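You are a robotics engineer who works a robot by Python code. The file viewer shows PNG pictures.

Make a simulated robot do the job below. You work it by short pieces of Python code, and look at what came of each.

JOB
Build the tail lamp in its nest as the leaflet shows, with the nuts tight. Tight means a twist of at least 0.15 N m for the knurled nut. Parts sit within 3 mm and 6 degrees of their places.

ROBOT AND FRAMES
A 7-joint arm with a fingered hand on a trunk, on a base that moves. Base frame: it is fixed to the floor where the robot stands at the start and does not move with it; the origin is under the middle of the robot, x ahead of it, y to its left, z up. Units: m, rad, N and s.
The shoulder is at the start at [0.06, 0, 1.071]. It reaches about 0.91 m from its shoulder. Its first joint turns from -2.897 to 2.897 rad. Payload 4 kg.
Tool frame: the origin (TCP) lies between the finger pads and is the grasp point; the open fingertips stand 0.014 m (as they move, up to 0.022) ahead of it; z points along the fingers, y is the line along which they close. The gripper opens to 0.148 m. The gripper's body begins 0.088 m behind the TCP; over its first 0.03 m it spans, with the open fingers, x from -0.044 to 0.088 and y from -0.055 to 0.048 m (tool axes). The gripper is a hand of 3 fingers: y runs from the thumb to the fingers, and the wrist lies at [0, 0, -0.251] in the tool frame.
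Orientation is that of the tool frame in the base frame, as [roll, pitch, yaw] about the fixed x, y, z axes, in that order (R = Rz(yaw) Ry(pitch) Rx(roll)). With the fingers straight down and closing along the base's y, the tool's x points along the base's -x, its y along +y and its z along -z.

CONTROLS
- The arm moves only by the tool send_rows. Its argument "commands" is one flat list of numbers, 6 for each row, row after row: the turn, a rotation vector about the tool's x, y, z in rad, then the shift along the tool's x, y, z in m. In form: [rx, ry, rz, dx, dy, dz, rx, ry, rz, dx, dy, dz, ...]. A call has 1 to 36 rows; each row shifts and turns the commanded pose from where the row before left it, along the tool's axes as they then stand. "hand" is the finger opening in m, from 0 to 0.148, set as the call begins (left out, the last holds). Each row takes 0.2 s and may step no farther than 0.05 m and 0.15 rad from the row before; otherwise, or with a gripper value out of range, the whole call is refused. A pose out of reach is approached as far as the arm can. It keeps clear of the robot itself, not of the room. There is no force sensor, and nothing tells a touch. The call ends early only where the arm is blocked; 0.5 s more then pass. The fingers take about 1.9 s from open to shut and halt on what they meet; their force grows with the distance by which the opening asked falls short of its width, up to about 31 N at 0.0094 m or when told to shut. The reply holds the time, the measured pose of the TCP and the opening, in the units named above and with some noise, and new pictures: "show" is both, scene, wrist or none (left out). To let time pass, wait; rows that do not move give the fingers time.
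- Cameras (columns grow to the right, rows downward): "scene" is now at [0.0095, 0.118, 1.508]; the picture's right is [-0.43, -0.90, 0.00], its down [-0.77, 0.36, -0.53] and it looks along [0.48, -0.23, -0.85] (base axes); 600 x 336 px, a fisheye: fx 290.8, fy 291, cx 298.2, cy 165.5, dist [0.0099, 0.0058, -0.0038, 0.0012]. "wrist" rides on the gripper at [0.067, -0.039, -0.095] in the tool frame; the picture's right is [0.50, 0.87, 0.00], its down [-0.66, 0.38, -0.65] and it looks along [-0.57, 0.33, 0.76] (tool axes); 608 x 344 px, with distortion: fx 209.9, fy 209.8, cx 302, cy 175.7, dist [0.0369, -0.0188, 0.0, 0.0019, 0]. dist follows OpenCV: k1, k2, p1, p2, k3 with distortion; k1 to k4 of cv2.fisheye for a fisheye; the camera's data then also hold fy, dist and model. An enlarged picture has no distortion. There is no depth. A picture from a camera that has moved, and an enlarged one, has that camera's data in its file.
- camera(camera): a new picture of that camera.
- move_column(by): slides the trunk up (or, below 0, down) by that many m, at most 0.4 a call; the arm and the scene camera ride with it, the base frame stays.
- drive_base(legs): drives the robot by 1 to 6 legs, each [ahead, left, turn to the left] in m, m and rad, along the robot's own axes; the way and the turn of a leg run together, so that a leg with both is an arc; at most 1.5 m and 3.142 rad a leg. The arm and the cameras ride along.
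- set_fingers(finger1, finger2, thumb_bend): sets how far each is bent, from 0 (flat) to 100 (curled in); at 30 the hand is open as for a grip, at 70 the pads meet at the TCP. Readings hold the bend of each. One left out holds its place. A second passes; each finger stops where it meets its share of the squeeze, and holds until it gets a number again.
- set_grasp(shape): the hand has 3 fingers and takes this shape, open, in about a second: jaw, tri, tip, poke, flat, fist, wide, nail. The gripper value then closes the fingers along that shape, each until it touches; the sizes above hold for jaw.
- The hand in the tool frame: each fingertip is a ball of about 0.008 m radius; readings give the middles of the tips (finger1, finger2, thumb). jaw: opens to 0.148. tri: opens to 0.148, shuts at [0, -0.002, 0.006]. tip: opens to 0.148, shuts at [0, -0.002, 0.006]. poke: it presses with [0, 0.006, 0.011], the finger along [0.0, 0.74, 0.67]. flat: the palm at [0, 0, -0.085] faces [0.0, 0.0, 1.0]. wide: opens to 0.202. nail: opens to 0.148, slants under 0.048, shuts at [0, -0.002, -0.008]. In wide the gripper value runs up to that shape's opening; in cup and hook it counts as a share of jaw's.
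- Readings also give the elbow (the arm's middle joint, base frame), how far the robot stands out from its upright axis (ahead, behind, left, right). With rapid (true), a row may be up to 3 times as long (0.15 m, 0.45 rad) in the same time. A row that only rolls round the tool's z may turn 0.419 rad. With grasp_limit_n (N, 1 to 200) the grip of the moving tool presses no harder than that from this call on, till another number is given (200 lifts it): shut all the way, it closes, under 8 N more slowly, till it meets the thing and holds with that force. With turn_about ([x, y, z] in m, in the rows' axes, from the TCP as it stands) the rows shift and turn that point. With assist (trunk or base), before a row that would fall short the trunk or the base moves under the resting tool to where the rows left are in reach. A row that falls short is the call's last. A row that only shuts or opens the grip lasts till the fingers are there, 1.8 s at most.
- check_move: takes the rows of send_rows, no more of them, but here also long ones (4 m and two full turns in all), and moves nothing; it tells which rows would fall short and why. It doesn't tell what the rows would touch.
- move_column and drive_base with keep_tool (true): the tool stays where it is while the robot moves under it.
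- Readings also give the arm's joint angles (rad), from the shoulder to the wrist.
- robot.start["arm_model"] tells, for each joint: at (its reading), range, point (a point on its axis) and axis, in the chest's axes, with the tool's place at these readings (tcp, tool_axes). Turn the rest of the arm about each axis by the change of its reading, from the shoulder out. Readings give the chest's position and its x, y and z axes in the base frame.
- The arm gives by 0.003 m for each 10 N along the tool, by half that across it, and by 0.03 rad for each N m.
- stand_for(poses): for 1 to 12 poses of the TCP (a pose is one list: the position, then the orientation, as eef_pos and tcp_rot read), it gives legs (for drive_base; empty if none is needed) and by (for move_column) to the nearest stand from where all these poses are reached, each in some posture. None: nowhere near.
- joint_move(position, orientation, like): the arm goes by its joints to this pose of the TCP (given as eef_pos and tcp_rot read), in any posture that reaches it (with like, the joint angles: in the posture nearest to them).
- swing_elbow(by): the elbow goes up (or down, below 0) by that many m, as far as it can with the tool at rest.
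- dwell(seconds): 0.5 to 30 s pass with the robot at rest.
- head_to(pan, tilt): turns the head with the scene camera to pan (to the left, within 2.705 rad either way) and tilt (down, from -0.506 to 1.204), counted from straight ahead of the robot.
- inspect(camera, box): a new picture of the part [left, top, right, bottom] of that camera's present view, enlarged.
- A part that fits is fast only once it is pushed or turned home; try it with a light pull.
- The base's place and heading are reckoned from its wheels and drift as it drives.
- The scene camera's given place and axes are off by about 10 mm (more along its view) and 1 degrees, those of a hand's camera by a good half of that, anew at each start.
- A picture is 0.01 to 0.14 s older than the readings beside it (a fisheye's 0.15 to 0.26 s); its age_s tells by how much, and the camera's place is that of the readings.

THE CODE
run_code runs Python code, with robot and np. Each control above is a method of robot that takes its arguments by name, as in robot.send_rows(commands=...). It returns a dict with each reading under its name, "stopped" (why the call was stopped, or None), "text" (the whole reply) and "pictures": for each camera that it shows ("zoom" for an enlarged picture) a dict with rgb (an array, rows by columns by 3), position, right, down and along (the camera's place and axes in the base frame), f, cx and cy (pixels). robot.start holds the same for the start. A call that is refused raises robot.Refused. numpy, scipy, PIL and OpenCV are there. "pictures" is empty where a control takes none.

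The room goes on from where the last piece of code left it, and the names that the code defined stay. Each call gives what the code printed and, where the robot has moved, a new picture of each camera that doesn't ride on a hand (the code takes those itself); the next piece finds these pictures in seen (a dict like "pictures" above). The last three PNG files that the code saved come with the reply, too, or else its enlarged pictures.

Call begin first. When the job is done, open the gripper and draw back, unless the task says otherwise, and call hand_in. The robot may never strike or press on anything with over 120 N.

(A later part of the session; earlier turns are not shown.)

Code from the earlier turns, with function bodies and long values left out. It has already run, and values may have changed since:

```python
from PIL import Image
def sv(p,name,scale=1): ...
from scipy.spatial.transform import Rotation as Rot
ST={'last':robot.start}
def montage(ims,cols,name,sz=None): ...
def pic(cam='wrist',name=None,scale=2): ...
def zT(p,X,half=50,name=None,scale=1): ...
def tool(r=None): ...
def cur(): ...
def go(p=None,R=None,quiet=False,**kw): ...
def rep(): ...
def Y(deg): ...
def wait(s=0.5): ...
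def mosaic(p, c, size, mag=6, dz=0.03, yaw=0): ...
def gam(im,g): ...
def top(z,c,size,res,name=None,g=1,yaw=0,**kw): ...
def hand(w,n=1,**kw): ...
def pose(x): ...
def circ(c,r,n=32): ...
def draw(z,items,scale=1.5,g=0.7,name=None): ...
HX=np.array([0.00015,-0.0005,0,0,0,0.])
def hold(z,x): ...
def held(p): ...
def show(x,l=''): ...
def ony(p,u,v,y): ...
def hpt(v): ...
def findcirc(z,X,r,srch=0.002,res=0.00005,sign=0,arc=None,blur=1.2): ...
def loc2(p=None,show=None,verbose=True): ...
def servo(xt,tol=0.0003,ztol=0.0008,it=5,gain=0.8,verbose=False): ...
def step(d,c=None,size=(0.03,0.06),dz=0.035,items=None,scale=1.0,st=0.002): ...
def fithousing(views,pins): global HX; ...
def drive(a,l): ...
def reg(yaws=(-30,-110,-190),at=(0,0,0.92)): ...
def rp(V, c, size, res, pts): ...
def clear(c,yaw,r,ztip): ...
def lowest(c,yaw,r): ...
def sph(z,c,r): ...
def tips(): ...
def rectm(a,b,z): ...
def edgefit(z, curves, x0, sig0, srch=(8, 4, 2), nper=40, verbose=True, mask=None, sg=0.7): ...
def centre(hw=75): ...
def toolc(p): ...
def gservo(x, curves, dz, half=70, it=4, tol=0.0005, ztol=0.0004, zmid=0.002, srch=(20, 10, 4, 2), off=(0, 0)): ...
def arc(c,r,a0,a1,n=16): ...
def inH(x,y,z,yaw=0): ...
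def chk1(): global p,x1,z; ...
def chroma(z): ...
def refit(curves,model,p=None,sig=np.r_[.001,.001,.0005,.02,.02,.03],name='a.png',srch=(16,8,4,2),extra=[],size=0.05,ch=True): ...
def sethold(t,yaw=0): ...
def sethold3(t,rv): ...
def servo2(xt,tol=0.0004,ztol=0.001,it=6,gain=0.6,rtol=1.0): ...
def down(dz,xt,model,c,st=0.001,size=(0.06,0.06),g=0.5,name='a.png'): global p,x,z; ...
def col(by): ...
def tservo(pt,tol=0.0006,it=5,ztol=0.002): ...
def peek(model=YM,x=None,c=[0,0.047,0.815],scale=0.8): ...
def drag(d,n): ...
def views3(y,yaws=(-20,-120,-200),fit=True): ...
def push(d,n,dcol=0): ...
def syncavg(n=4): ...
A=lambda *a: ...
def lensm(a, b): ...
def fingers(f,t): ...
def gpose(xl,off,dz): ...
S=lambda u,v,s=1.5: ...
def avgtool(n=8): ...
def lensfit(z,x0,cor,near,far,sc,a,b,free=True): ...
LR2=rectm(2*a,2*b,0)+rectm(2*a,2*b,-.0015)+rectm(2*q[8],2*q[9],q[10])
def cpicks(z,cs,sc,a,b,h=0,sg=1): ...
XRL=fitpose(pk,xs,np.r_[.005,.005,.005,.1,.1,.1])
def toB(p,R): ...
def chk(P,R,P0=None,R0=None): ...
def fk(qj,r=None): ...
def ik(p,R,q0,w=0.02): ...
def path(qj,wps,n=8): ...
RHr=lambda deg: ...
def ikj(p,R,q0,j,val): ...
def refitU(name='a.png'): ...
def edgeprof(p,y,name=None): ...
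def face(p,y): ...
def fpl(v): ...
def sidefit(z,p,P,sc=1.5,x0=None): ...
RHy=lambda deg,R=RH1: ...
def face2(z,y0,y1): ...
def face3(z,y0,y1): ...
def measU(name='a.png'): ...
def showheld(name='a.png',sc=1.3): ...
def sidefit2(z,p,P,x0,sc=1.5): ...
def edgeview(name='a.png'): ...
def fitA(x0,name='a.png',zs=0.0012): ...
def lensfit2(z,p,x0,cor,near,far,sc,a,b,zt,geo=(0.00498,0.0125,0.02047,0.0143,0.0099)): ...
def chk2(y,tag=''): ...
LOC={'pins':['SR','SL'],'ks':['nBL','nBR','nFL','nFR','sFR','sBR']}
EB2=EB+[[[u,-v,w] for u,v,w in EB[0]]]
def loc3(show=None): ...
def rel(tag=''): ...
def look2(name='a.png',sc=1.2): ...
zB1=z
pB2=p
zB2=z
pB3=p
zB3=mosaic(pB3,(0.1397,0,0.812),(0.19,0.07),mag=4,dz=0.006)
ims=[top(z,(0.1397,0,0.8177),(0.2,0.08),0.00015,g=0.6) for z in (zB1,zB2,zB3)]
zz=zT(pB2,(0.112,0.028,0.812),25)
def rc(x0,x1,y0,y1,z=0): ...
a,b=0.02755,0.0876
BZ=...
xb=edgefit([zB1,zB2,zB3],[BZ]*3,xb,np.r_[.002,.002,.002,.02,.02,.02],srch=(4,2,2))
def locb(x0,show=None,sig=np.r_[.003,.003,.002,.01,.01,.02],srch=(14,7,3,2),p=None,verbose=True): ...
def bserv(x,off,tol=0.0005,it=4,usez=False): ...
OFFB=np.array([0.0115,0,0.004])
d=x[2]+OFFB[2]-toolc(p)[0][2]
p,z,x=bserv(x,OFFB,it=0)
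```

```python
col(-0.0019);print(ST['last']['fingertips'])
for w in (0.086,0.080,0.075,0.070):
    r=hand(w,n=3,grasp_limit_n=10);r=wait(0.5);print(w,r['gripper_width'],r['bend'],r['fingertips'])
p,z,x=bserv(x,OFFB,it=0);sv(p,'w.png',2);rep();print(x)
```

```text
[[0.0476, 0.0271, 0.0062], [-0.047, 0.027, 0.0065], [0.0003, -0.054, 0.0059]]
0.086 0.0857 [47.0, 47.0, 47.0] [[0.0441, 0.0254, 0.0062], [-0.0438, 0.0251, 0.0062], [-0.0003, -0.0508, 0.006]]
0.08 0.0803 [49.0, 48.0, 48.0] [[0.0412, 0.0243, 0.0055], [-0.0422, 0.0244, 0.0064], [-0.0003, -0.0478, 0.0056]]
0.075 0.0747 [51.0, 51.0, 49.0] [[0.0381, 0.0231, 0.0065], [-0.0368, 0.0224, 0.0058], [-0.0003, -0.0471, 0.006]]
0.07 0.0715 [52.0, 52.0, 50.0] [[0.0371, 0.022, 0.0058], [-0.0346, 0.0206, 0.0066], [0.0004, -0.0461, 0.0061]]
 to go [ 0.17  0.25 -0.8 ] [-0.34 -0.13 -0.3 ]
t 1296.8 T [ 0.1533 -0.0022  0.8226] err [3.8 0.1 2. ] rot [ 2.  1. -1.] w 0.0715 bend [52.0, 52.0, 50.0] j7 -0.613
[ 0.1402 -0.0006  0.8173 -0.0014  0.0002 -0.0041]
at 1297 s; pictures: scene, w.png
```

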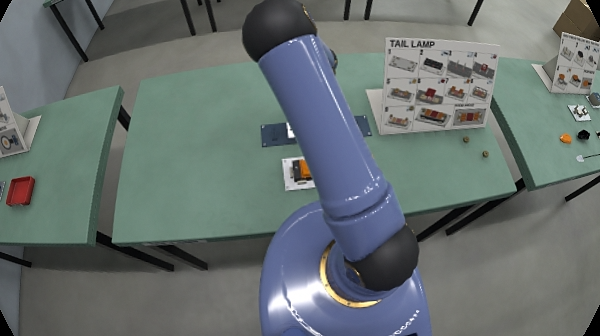

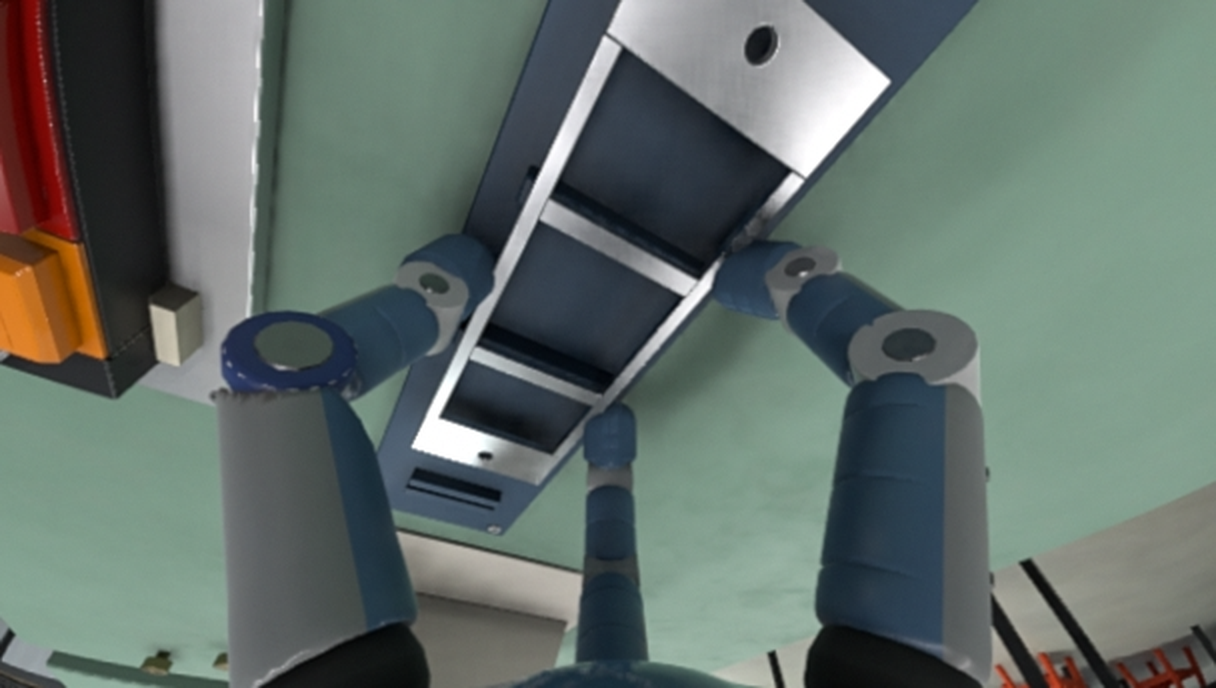

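```python
def relb(x0=None,show=None):
    p=pic();x0=held(p) if x0 is None else x0
    p,z,x=locb(x0,p=p,verbose=False,show=show,sig=np.r_[.003,.003,.003,.04,.04,.04]);hold(z,x)
    pt,Rt=toolc(p);R,t=pose(x);r=ST['last']
    print('t %.1f'%r['t'],'in tool',(Rt.T@(t-pt)*1000).round(2),'tilt',np.degrees(Rot.from_matrix(R@(Rt@Y(-90).T).T).as_rotvec()).round(2),'z',x[2].round(4),r['gripper_width'],r['fingertips'])
    return p,z,x
p,z,x=relb(x)
col(0.002);p,z,x=relb()
col(0.002);p,z,x=relb()
for i in range(3): wait(3);p,z,x=relb(show='b.png')
```

```text
t 1296.8 in tool [  0.26 -11.33   4.81] tilt [-0.34 -0.15 -0.29] z 0.8182 0.0715 [[0.0371, 0.022, 0.0058], [-0.0346, 0.0206, 0.0066], [0.0004, -0.0461, 0.0061]]
t 1298.0 in tool [  0.04 -11.76   4.92] tilt [-0.4  -0.63 -0.59] z 0.8184 0.0718 [[0.0371, 0.022, 0.0058], [-0.0356, 0.0212, 0.0049], [0.0004, -0.0461, 0.0061]]
t 1299.2 in tool [ -0.16 -12.06   4.96] tilt [-0.43 -0.78 -0.63] z 0.8205 0.0718 [[0.0356, 0.0205, 0.0056], [-0.0364, 0.0192, 0.0046], [0.0004, -0.0461, 0.0061]]
t 1302.2 in tool [ -0.17 -12.06   4.96] tilt [-0.45 -0.78 -0.64] z 0.8205 0.0718 [[0.0356, 0.0205, 0.0056], [-0.0364, 0.0192, 0.0046], [0.0004, -0.0461, 0.0061]]
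t 1305.2 in tool [  0.02 -12.29   4.67] tilt [-0.44 -0.24 -0.43] z 0.8208 0.0719 [[0.0356, 0.0205, 0.0056], [-0.0356, 0.0203, 0.0044], [0.0001, -0.0474, 0.0053]]
t 1308.2 in tool [  0.04 -12.29   4.65] tilt [-0.45 -0.23 -0.42] z 0.8208 0.0719 [[0.0356, 0.0205, 0.0056], [-0.0356, 0.0203, 0.0044], [0.0001, -0.0474, 0.0053]]
at 1308 s; pictures: scene, b.png
```

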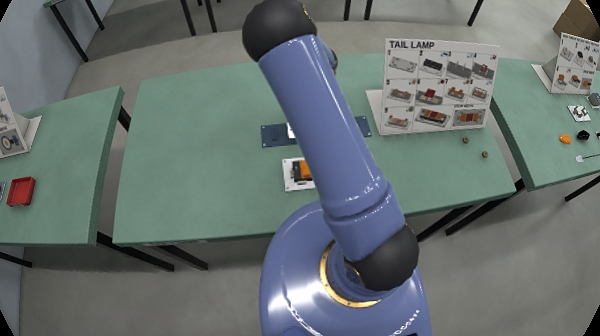

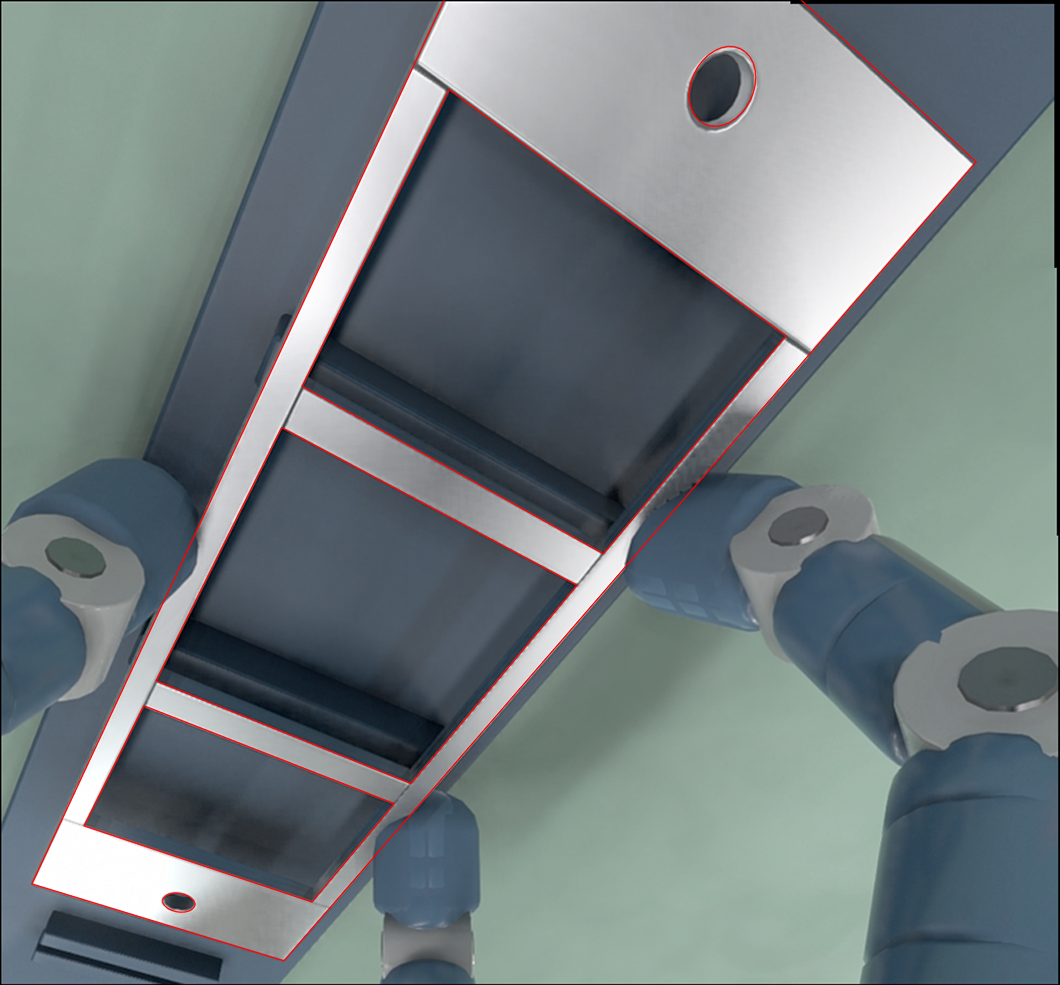

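```python
col(0.004);p,z,x=relb()
p0=cur()[0].copy()
for d in ([0,0.006,0.002],[0,-0.006,0.002],[0.0,0,0]):
    go(p0+d,step=0.004,quiet=True);wait(0.5);p,z,x=relb()
for i in range(3): wait(5);p,z,x=relb()
```

```text
t 1309.4 in tool [  0.03 -12.41   4.65] tilt [-0.46 -0.24 -0.31] z 0.825 0.0719 [[0.0356, 0.0205, 0.0056], [-0.0356, 0.0203, 0.0044], [0.0001, -0.0474, 0.0053]]
t 1310.6 in tool [  0.02 -12.42   4.65] tilt [-0.45 -0.19 -0.3 ] z 0.8254 0.0719 [[0.0356, 0.0205, 0.0056], [-0.0356, 0.0203, 0.0044], [0.0001, -0.0474, 0.0053]]
t 1312.1 in tool [  0.03 -12.42   4.65] tilt [-0.46 -0.24 -0.3 ] z 0.8258 0.0719 [[0.0356, 0.0205, 0.0056], [-0.0356, 0.0203, 0.0044], [0.0001, -0.0474, 0.0053]]
t 1313.3 in tool [  0.03 -12.42   4.64] tilt [-0.45 -0.23 -0.29] z 0.8242 0.0719 [[0.0356, 0.0205, 0.0056], [-0.0356, 0.0203, 0.0044], [0.0001, -0.0474, 0.0053]]
t 1318.3 in tool [  0.08 -12.67   4.83] tilt [-0.16 -0.31 -0.12] z 0.824 0.0719 [[0.0354, 0.0202, 0.0064], [-0.0346, 0.0199, 0.0073], [0.0001, -0.0474, 0.0053]]
t 1323.3 in tool [  0.08 -12.68   4.83] tilt [-0.16 -0.29 -0.14] z 0.824 0.0719 [[0.0354, 0.0202, 0.0064], [-0.0346, 0.0199, 0.0073], [0.0001, -0.0474, 0.0053]]
t 1328.3 in tool [  0.08 -12.68   4.83] tilt [-0.16 -0.29 -0.14] z 0.824 0.0719 [[0.0354, 0.0202, 0.0064], [-0.0346, 0.0199, 0.0073], [0.0001, -0.0474, 0.0053]]
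at 1328 s; pictures: scene, 4811_zoom.png, 4812_zoom.png, 4813_zoom.png
```

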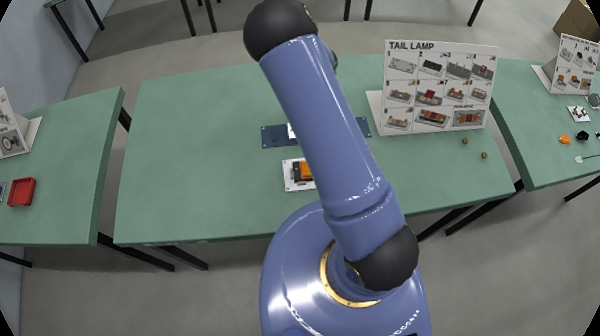

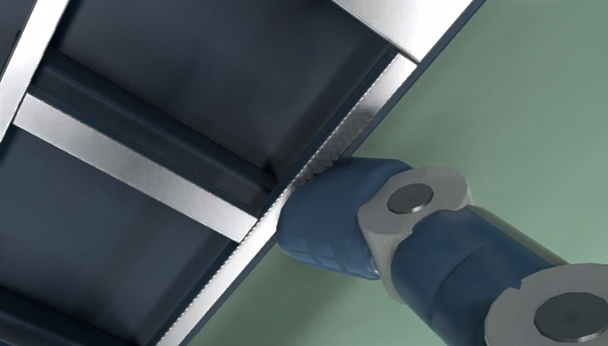

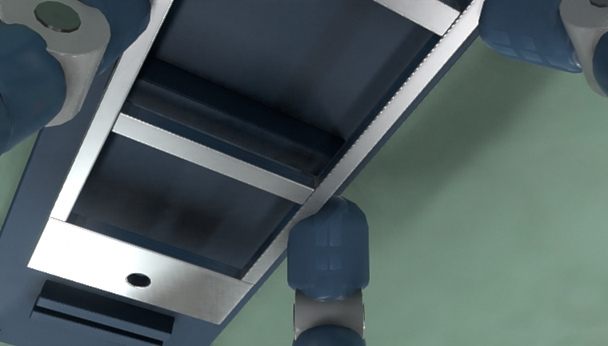

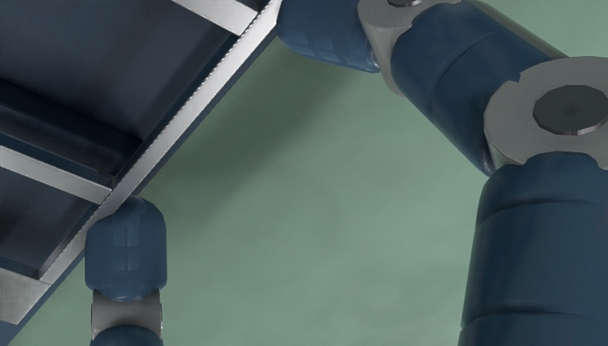

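```python
col(0.016)
pc=cur()[0];go((pc[0],pc[1],0.862),step=0.005,quiet=True);wait(0.5);p,z,x=relb()
go((0.011,-0.001,0.862),step=0.008);wait(0.6)
p,z,x=relb()
LOC['pins']=['SL','SR'];LOC['ks']=['nBL','nBR','nFL','nFR']
p=loc2(show='a.png');x=held(p);print(x,ST['last']['trunk travel left (down, up)']);sv(p,'w.png',2)
z=mosaic(p,(0,0,0.84),(0.19,0.065),mag=3,dz=0.02);draw(z,[(BZ,x,(255,0,0)),(EB2,HX,(0,255,0)),(LR2,XRL,(255,255,0))],scale=1.3,name='b.png');print(HX,XRL)
```

```text
t 1331.6 in tool [  0.07 -12.68   4.84] tilt [-0.15 -0.35 -0.11] z 0.8568 0.0719 [[0.0354, 0.0202, 0.0064], [-0.0346, 0.0199, 0.0073], [0.0001, -0.0474, 0.0053]]
t 1335.6 T [ 0.0148 -0.0016  0.8619] err [ 3.8 -0.6 -0.1] rot [ 1.  1. -1.] w 0.0719 bend [52.0, 52.0, 49.0] j7 -0.808
t 1336.2 in tool [ -0.03 -12.75   4.85] tilt [-0.29 -0.5  -0.12] z 0.859 0.0719 [[0.0354, 0.0202, 0.0064], [-0.0346, 0.0199, 0.0073], [0.0001, -0.0474, 0.0053]]
  marks ['nBR', 'nFR'] corr [ 0.3  1.   1.3  0.4 -0.5  1. ] res [0.06 0.07]
[ 0.001  -0.0005  0.8579 -0.0012 -0.0093  0.0002] [-0.581, 0.009]
[-0.0004 -0.0002  0.     -0.      0.     -0.0019] [-0.0005 -0.0007  0.8309 -0.0086 -0.0006 -0.0048]
at 1336 s; pictures: scene, a.png, w.png, b.png
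```

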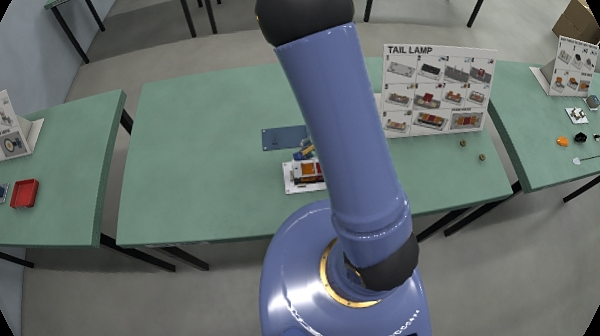

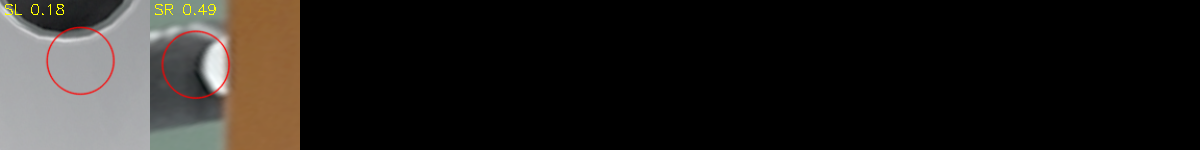

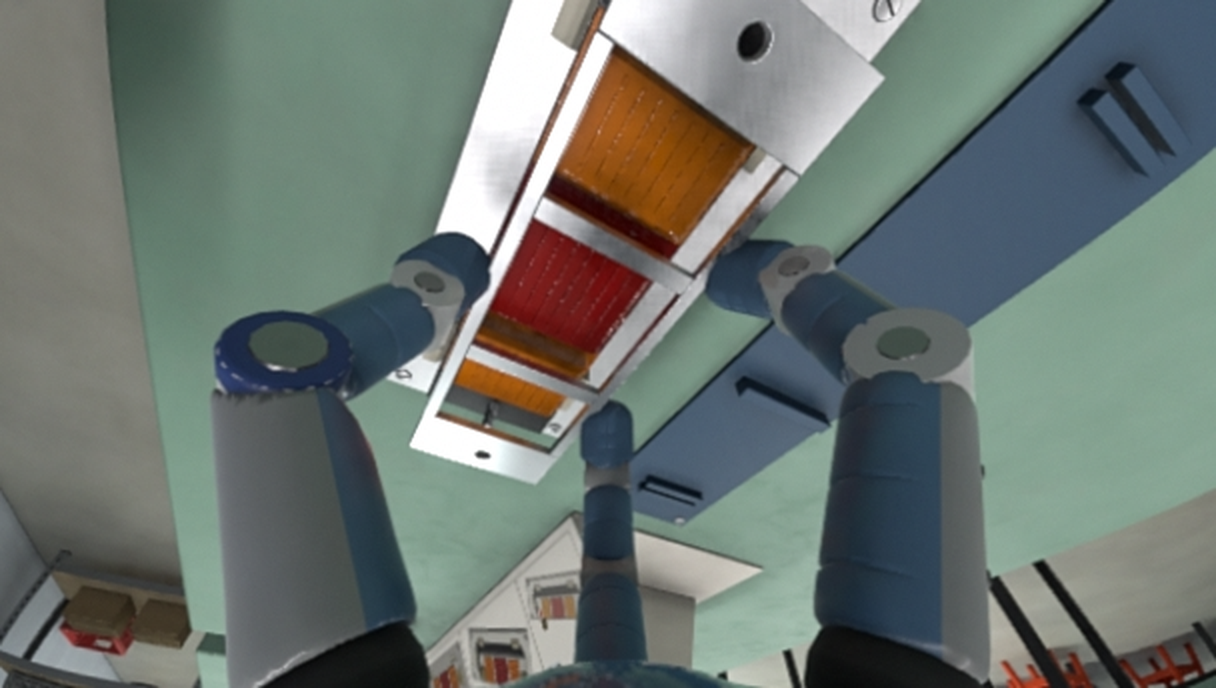

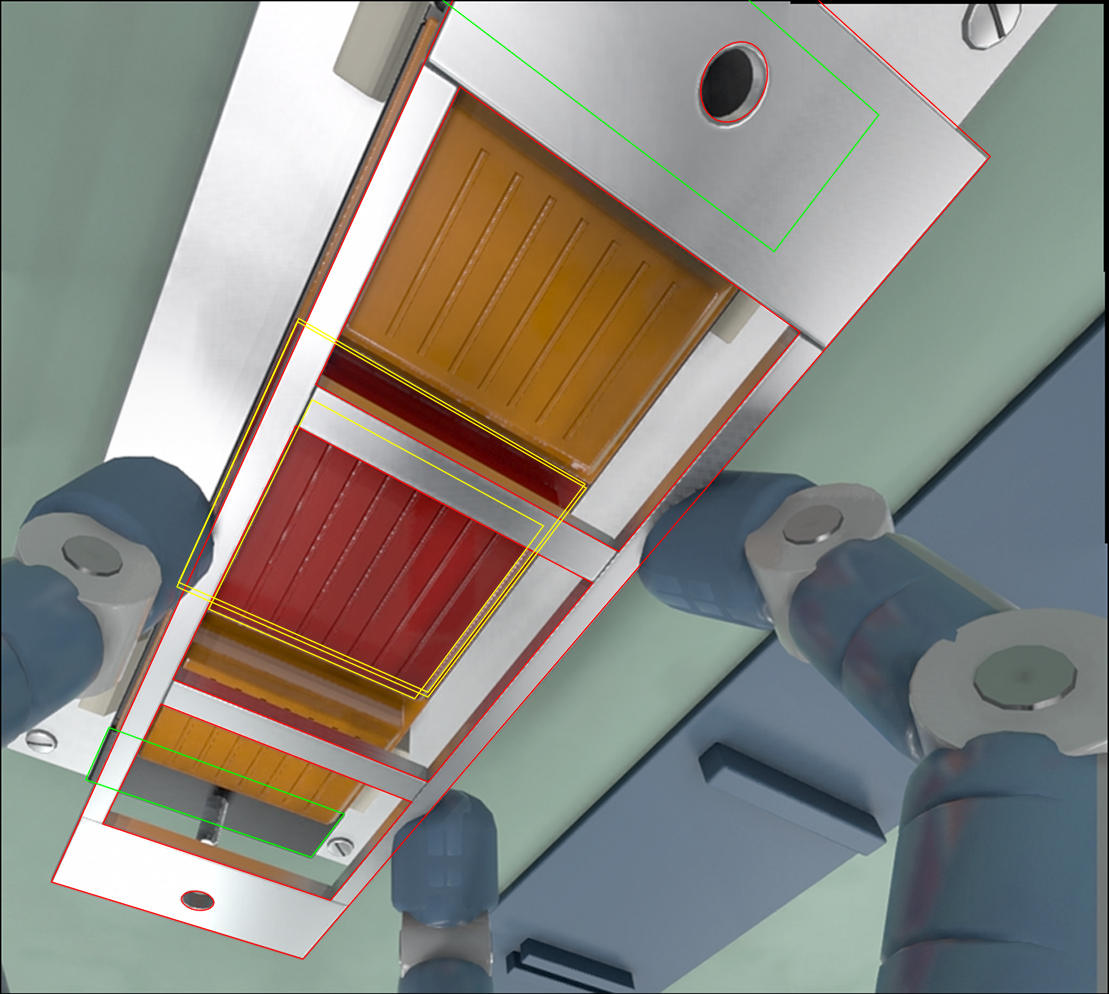

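```python
LOC['pins']=[]
xt=np.r_[HX[0],HX[1],0.8579,0,0,HX[5]]
p,x=servo2(xt,tol=0.0004,ztol=0.003,it=4)
col(0.8495-x[2])
p,z,x=relb();p=loc2();x=held(p);print((x*1000).round(2))
STUD=[circ((0,s*0.07885,0.8436),0.0025) for s in(1,-1)]
def holeview(p,x,name='b.png'):
    ims=[]
    for s in (1,-1):
        z=zT(p,(0,s*0.0788,0.844),50 if s>0 else 30);ims.append(draw(z,[(BZ,x,(255,0,0)),(STUD,HX,(0,255,0))],scale=1.5))
    Image.fromarray(np.vstack(ims)).save(name)
holeview(p,x);sv(p,'w.png',2)
```

```text
to go [-1.46  0.31  0.  ] [ 0.07  0.53 -0.12]
  to go [-0.46 -0.01 -0.82] [ 0.06  0.52 -0.07]
  to go [ 0.73 -0.52 -0.26] [ 0.12  0.51 -0.15]
  to go [-0.11 -0.15  1.03] [ 0.17  0.49 -0.  ]
t 1340.5 in tool [ -0.19 -12.74   4.99] tilt [-0.28 -0.68 -0.1 ] z 0.8491 0.0719 [[0.0354, 0.0202, 0.0064], [-0.0346, 0.0199, 0.0073], [0.0001, -0.0474, 0.0053]]
  marks ['nFR'] corr [ 0.4 -0.2  0.2 -0.2 -0.3 -0. ] res [0.01]
[ -0.21  -0.21 848.93  -0.97 -11.09   1.2 ]
at 1340 s; pictures: scene, b.png, w.png
```

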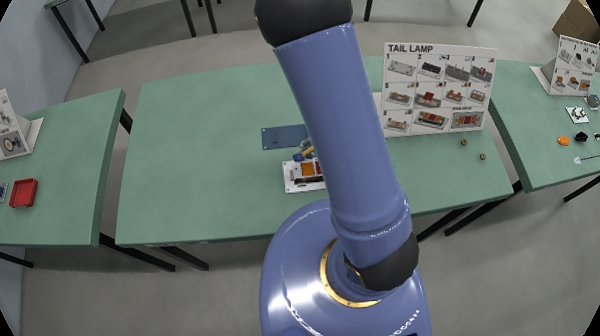

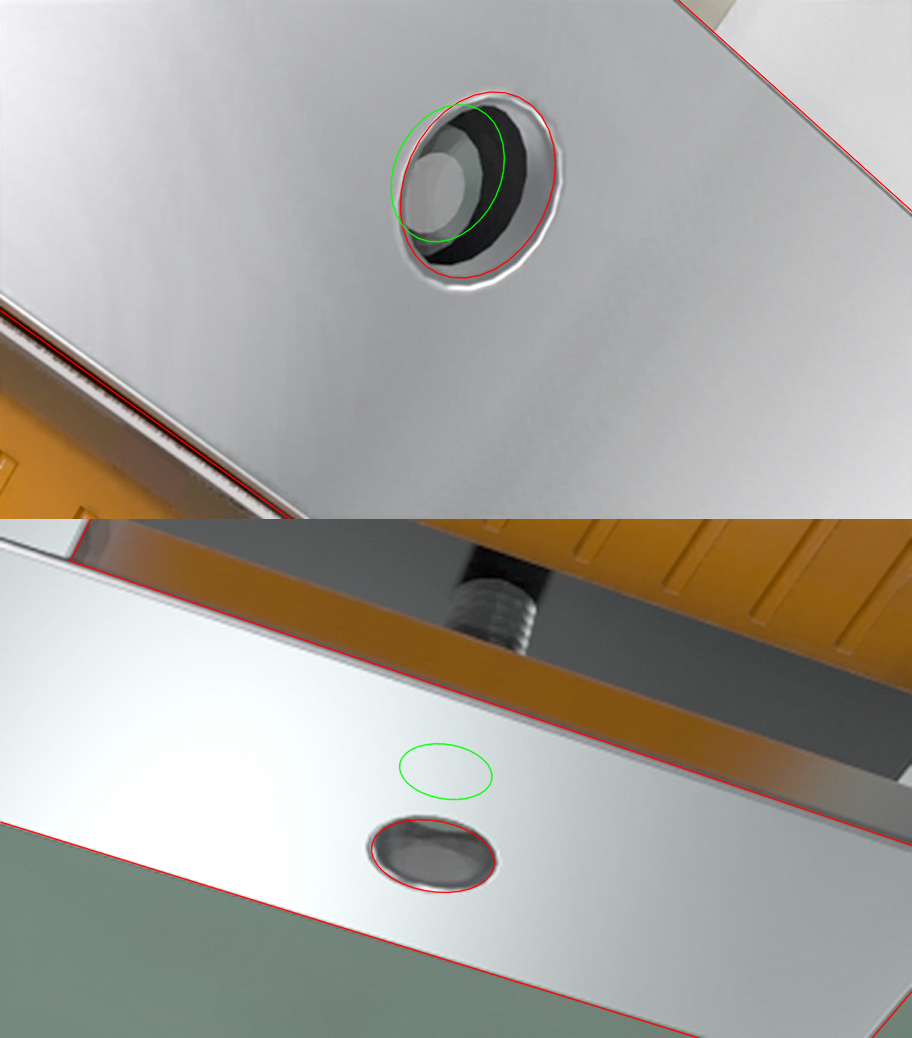

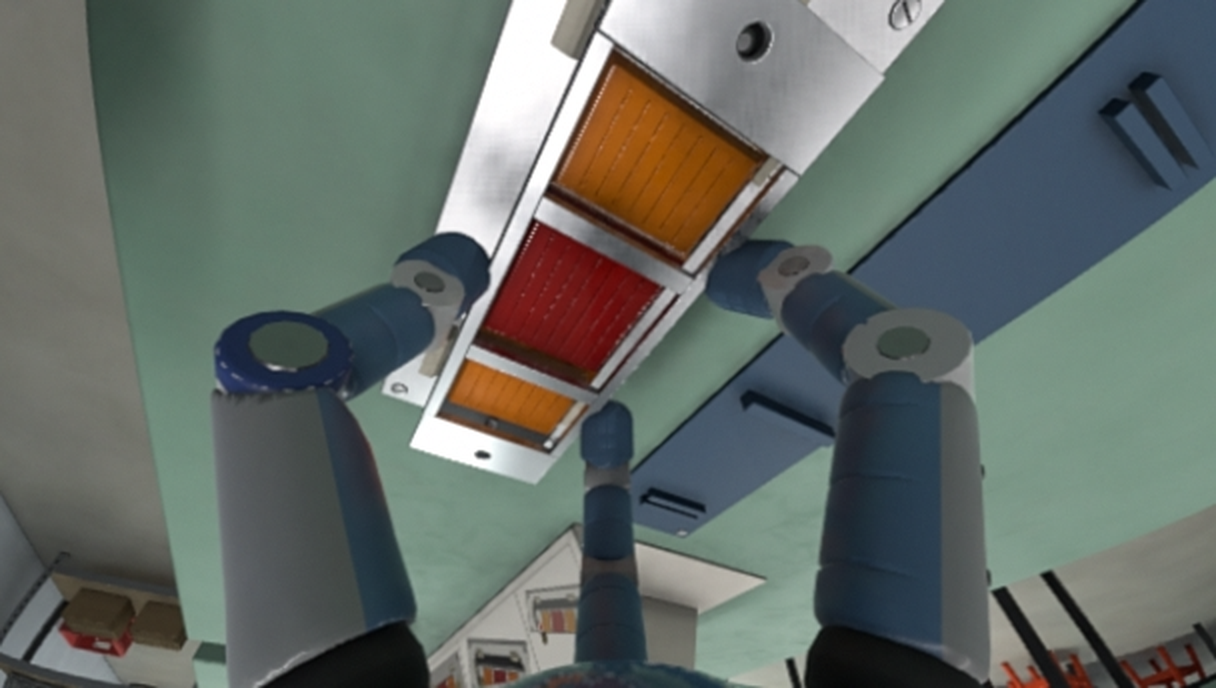

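```python
def nearhole(p,x,name='a.png'):
    R,t=pose(x);Hc=R@[0,0.0787,0]+t
    z=zT(p,(0,0.0788,0.846),50)
    h,s1,i1=findcirc(z,Hc,0.00345,srch=0.001,res=0.00003)
    s,s2,i2=findcirc(z,hpt([0,0.07885,0.8436]),0.0015,srch=0.0015,res=0.00003)
    montage([i1,i2],2,name,(500,500));print('hole',(h*1000).round(2),'stud',(s*1000).round(2),'stud-hole',((s-h)*1000).round(2),s1,s2)
    return s-h
d=nearhole(p,x)
```

```text
hole [ -0.    78.37 848.85] stud [ -0.43  77.78 843.6 ] stud-hole [-0.43 -0.59 -5.25] 0.7344937 0.77797824
at 1340 s; pictures: a.png
```

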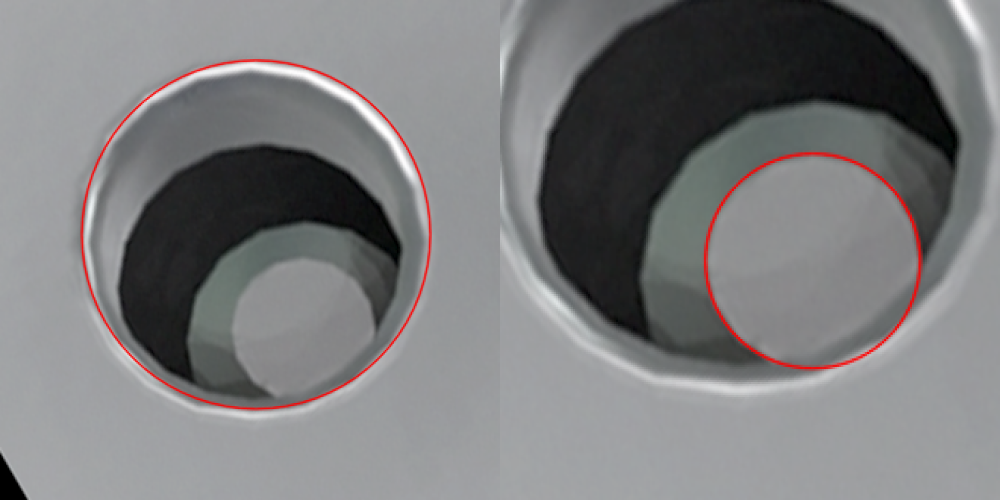

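```python
for i in range(4):
    go(cur()[0]+np.r_[d[:2]*0.6,0],quiet=True);wait(0.6)
    p=loc2(verbose=False);x=held(p);print((x*1000).round(2));d=nearhole(p,x)
    if np.hypot(*d[:2])<0.0004: break
holeview(p,x)
```

```text
[ -1.41  -0.   849.87  -4.49  -8.94   0.98]
hole [ -1.19  78.58 849.52] stud [ -0.57  78.72 843.6 ] stud-hole [ 0.62  0.14 -5.92] 0.74143845 0.8451042
[ -0.02  -0.04 849.12  -2.08 -11.13   0.64]
hole [  0.23  78.54 848.95] stud [ -0.36  77.77 843.6 ] stud-hole [-0.59 -0.77 -5.35] 0.7308578 0.68394375
[  0.3   -0.48 849.92  -1.35 -10.68  -0.97]
hole [  0.7   78.11 849.81] stud [  0.15  78.2  843.6 ] stud-hole [-0.55  0.09 -6.21] 0.7401888 0.74120694
[  0.46  -0.45 849.89  -1.33 -10.79  -0.86]
hole [  0.85  78.12 849.78] stud [  0.31  78.24 843.6 ] stud-hole [-0.54  0.12 -6.18] 0.7402002 0.75551647
at 1345 s; pictures: scene, a.png, b.png
```

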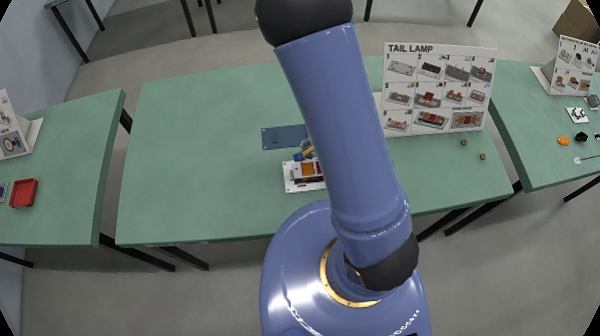

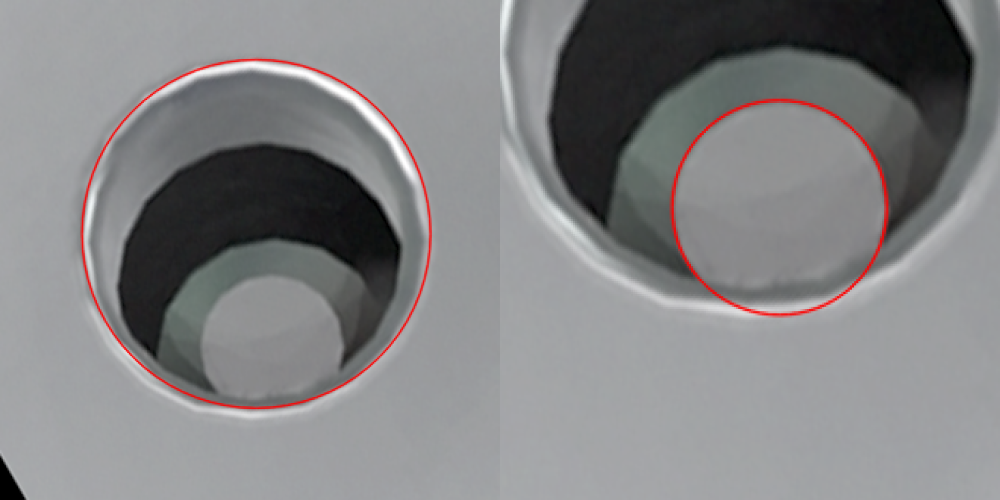

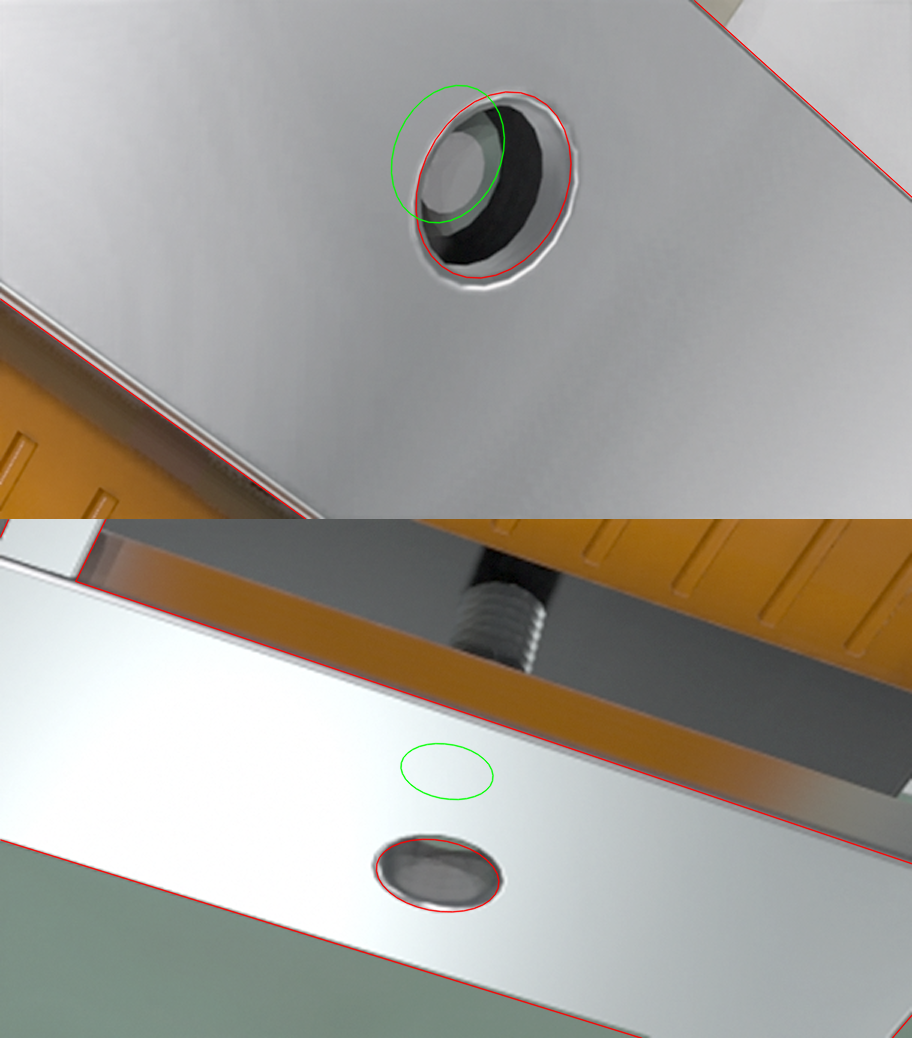

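```python
go(cur()[0]+[-0.0003,0,0],quiet=True);wait(0.6)
p=loc2(verbose=False);x=held(p);print((x*1000).round(2));d=nearhole(p,x)
if np.hypot(*d[:2])<0.0008:
    for i in range(3):
        col(-0.002);p,z,x=relb()
        if i<2:
            p=loc2(verbose=False);x=held(p);d=nearhole(p,x)
p=loc2(verbose=False);x=held(p);holeview(p,x);sv(p,'w.png',2)
```

```text
[  0.29  -0.47 849.91  -1.35 -10.67  -0.93]
hole [  0.69  78.11 849.81] stud [  0.12  78.2  843.6 ] stud-hole [-0.56  0.08 -6.21] 0.7389603 0.75075245
t 1346.6 in tool [ -0.18 -12.73   4.98] tilt [-0.29 -0.68 -0.11] z 0.8474 0.0719 [[0.0354, 0.0202, 0.0064], [-0.0346, 0.0199, 0.0073], [0.0001, -0.0474, 0.0053]]
hole [  0.25  78.24 847.21] stud [ -0.37  78.13 843.6 ] stud-hole [-0.63 -0.11 -3.61] 0.7188809 0.88231605
t 1347.8 in tool [ -0.16 -12.74   4.94] tilt [-0.3  -0.64 -0.1 ] z 0.8457 0.0719 [[0.0354, 0.0202, 0.0064], [-0.0355, 0.0203, 0.0046], [0.0001, -0.0474, 0.0053]]
hole [  0.62  78.06 844.97] stud [ -0.02  78.5  843.6 ] stud-hole [-0.64  0.44 -1.37] 0.73291945 0.89906865
t 1349.0 in tool [ -0.21 -12.66   4.99] tilt [-0.26 -0.46 -0.17] z 0.8427 0.0719 [[0.0354, 0.0202, 0.0064], [-0.0355, 0.0203, 0.0046], [0.0001, -0.0474, 0.0053]]
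at 1349 s; pictures: scene, a.png, b.png, w.png
```

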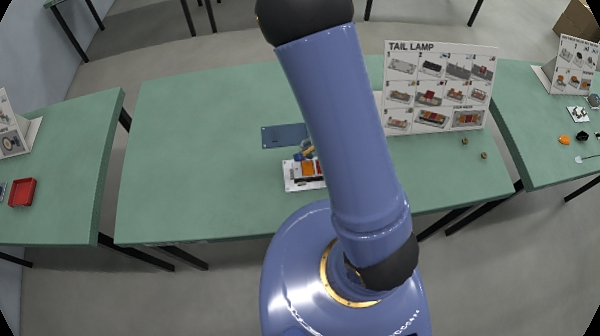

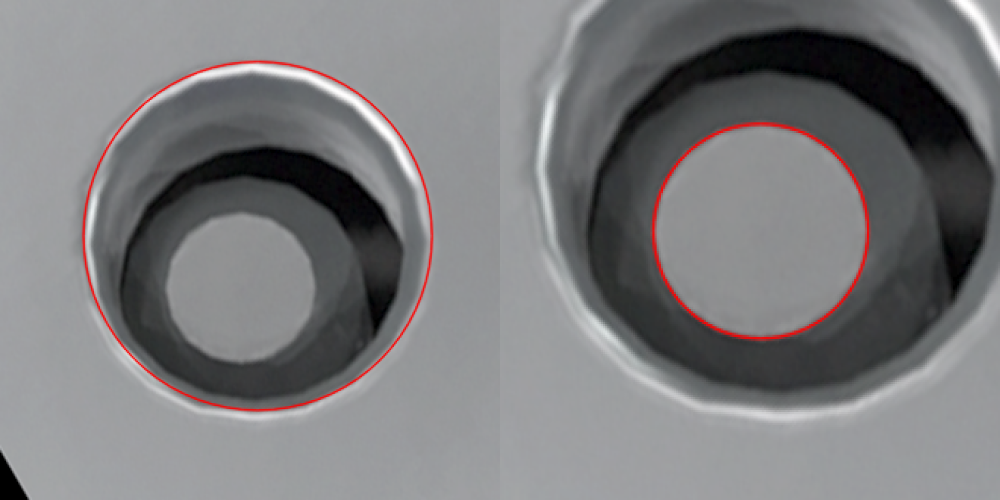

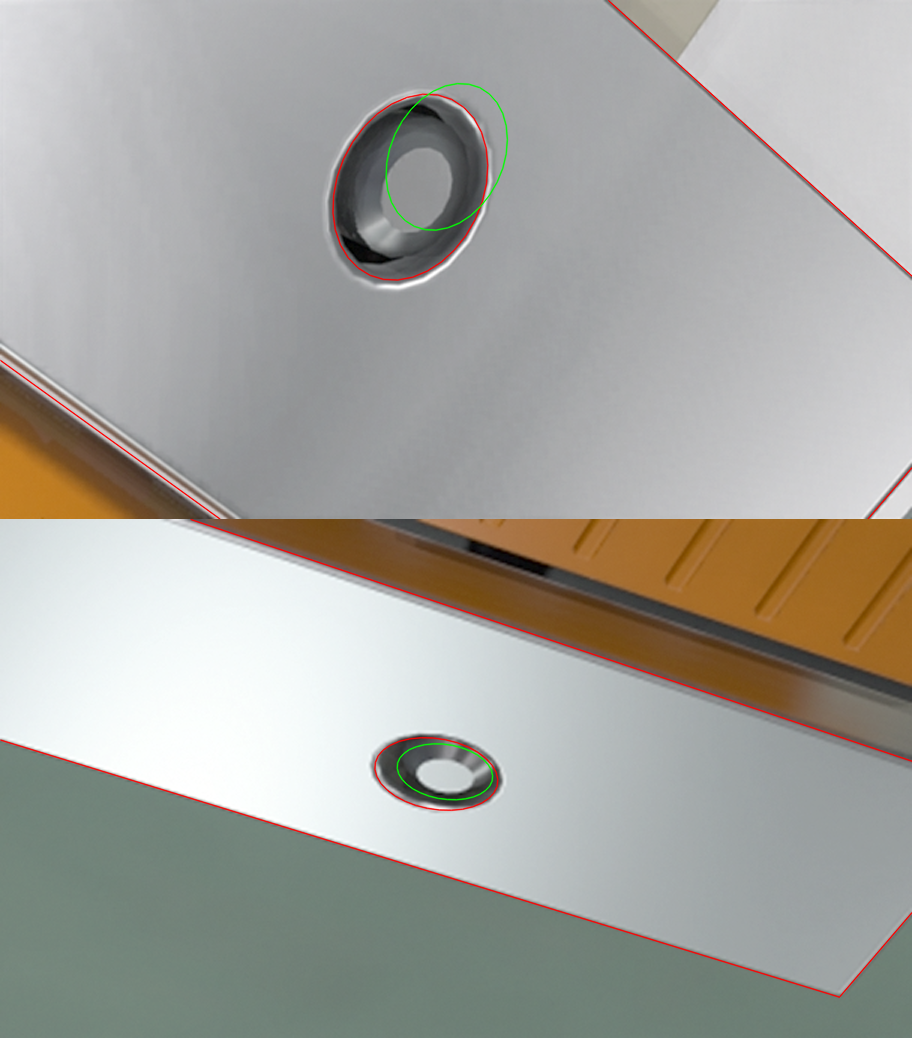

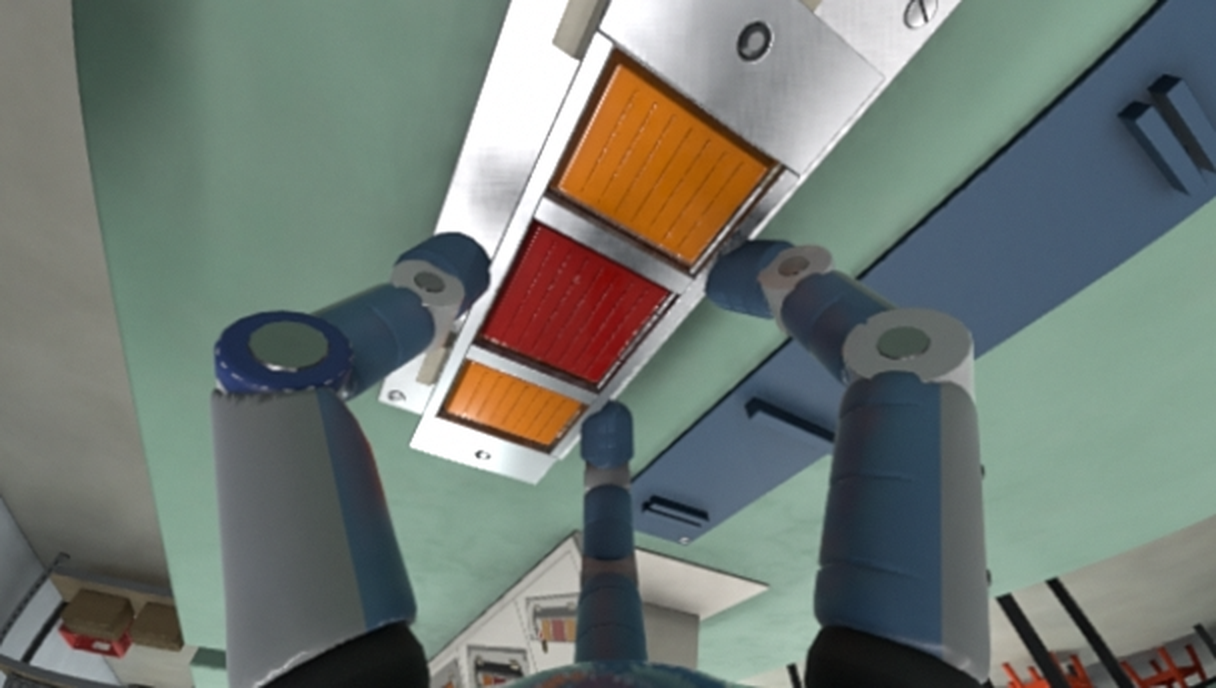

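```python
for i in range(4):
    col(-0.0018);p,z,x=relb();p=loc2(verbose=False);print('   ',(held(p)*1000).round(2))
    if abs(toolc(p)[1].T@(held(p)[:3]-toolc(p)[0])@[0,0,1]-0.0049)>0.0008: break
sv(p,'w.png',2);holeview(p,held(p));rep()
```

```text
t 1350.3 in tool [ -0.15 -12.74   4.89] tilt [-0.21 -0.64 -0.13] z 0.8421 0.0719 [[0.0354, 0.0202, 0.0064], [-0.0355, 0.0203, 0.0046], [0.0001, -0.0474, 0.0053]]
    [ -0.14  -0.97 841.64   0.42  -9.94  -0.44]
t 1351.6 in tool [ -0.2  -12.74   4.88] tilt [-0.22 -0.7  -0.12] z 0.8403 0.0719 [[0.0354, 0.0202, 0.0064], [-0.0355, 0.0203, 0.0046], [0.0001, -0.0474, 0.0053]]
    [ -0.37   0.   839.94  -1.76 -10.89   2.99]
t 1352.8 in tool [ -0.09 -12.78   4.96] tilt [-0.41 -0.68 -0.11] z 0.8366 0.0719 [[0.0354, 0.0202, 0.0064], [-0.0355, 0.0203, 0.0046], [0.0001, -0.0474, 0.0053]]
    [ -0.29  -0.13 838.05  -6.73  -9.38   2.04]
t 1353.7 in tool [ -0.22 -12.82   4.89] tilt [-0.21 -0.84 -0.14] z 0.8365 0.0719 [[0.0354, 0.0202, 0.0064], [-0.0355, 0.0203, 0.0046], [0.0001, -0.0474, 0.0053]]
    [ -0.2   -0.27 836.83  -1.55 -12.18   1.8 ]
t 1353.7 T [ 0.014  -0.0028  0.8404] err [ 4.6 -1.  -0.4] rot [-1.  3.  1.] w 0.0719 bend [52.0, 52.0, 49.0] j7 -0.824
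at 1354 s; pictures: scene, w.png, b.png
```

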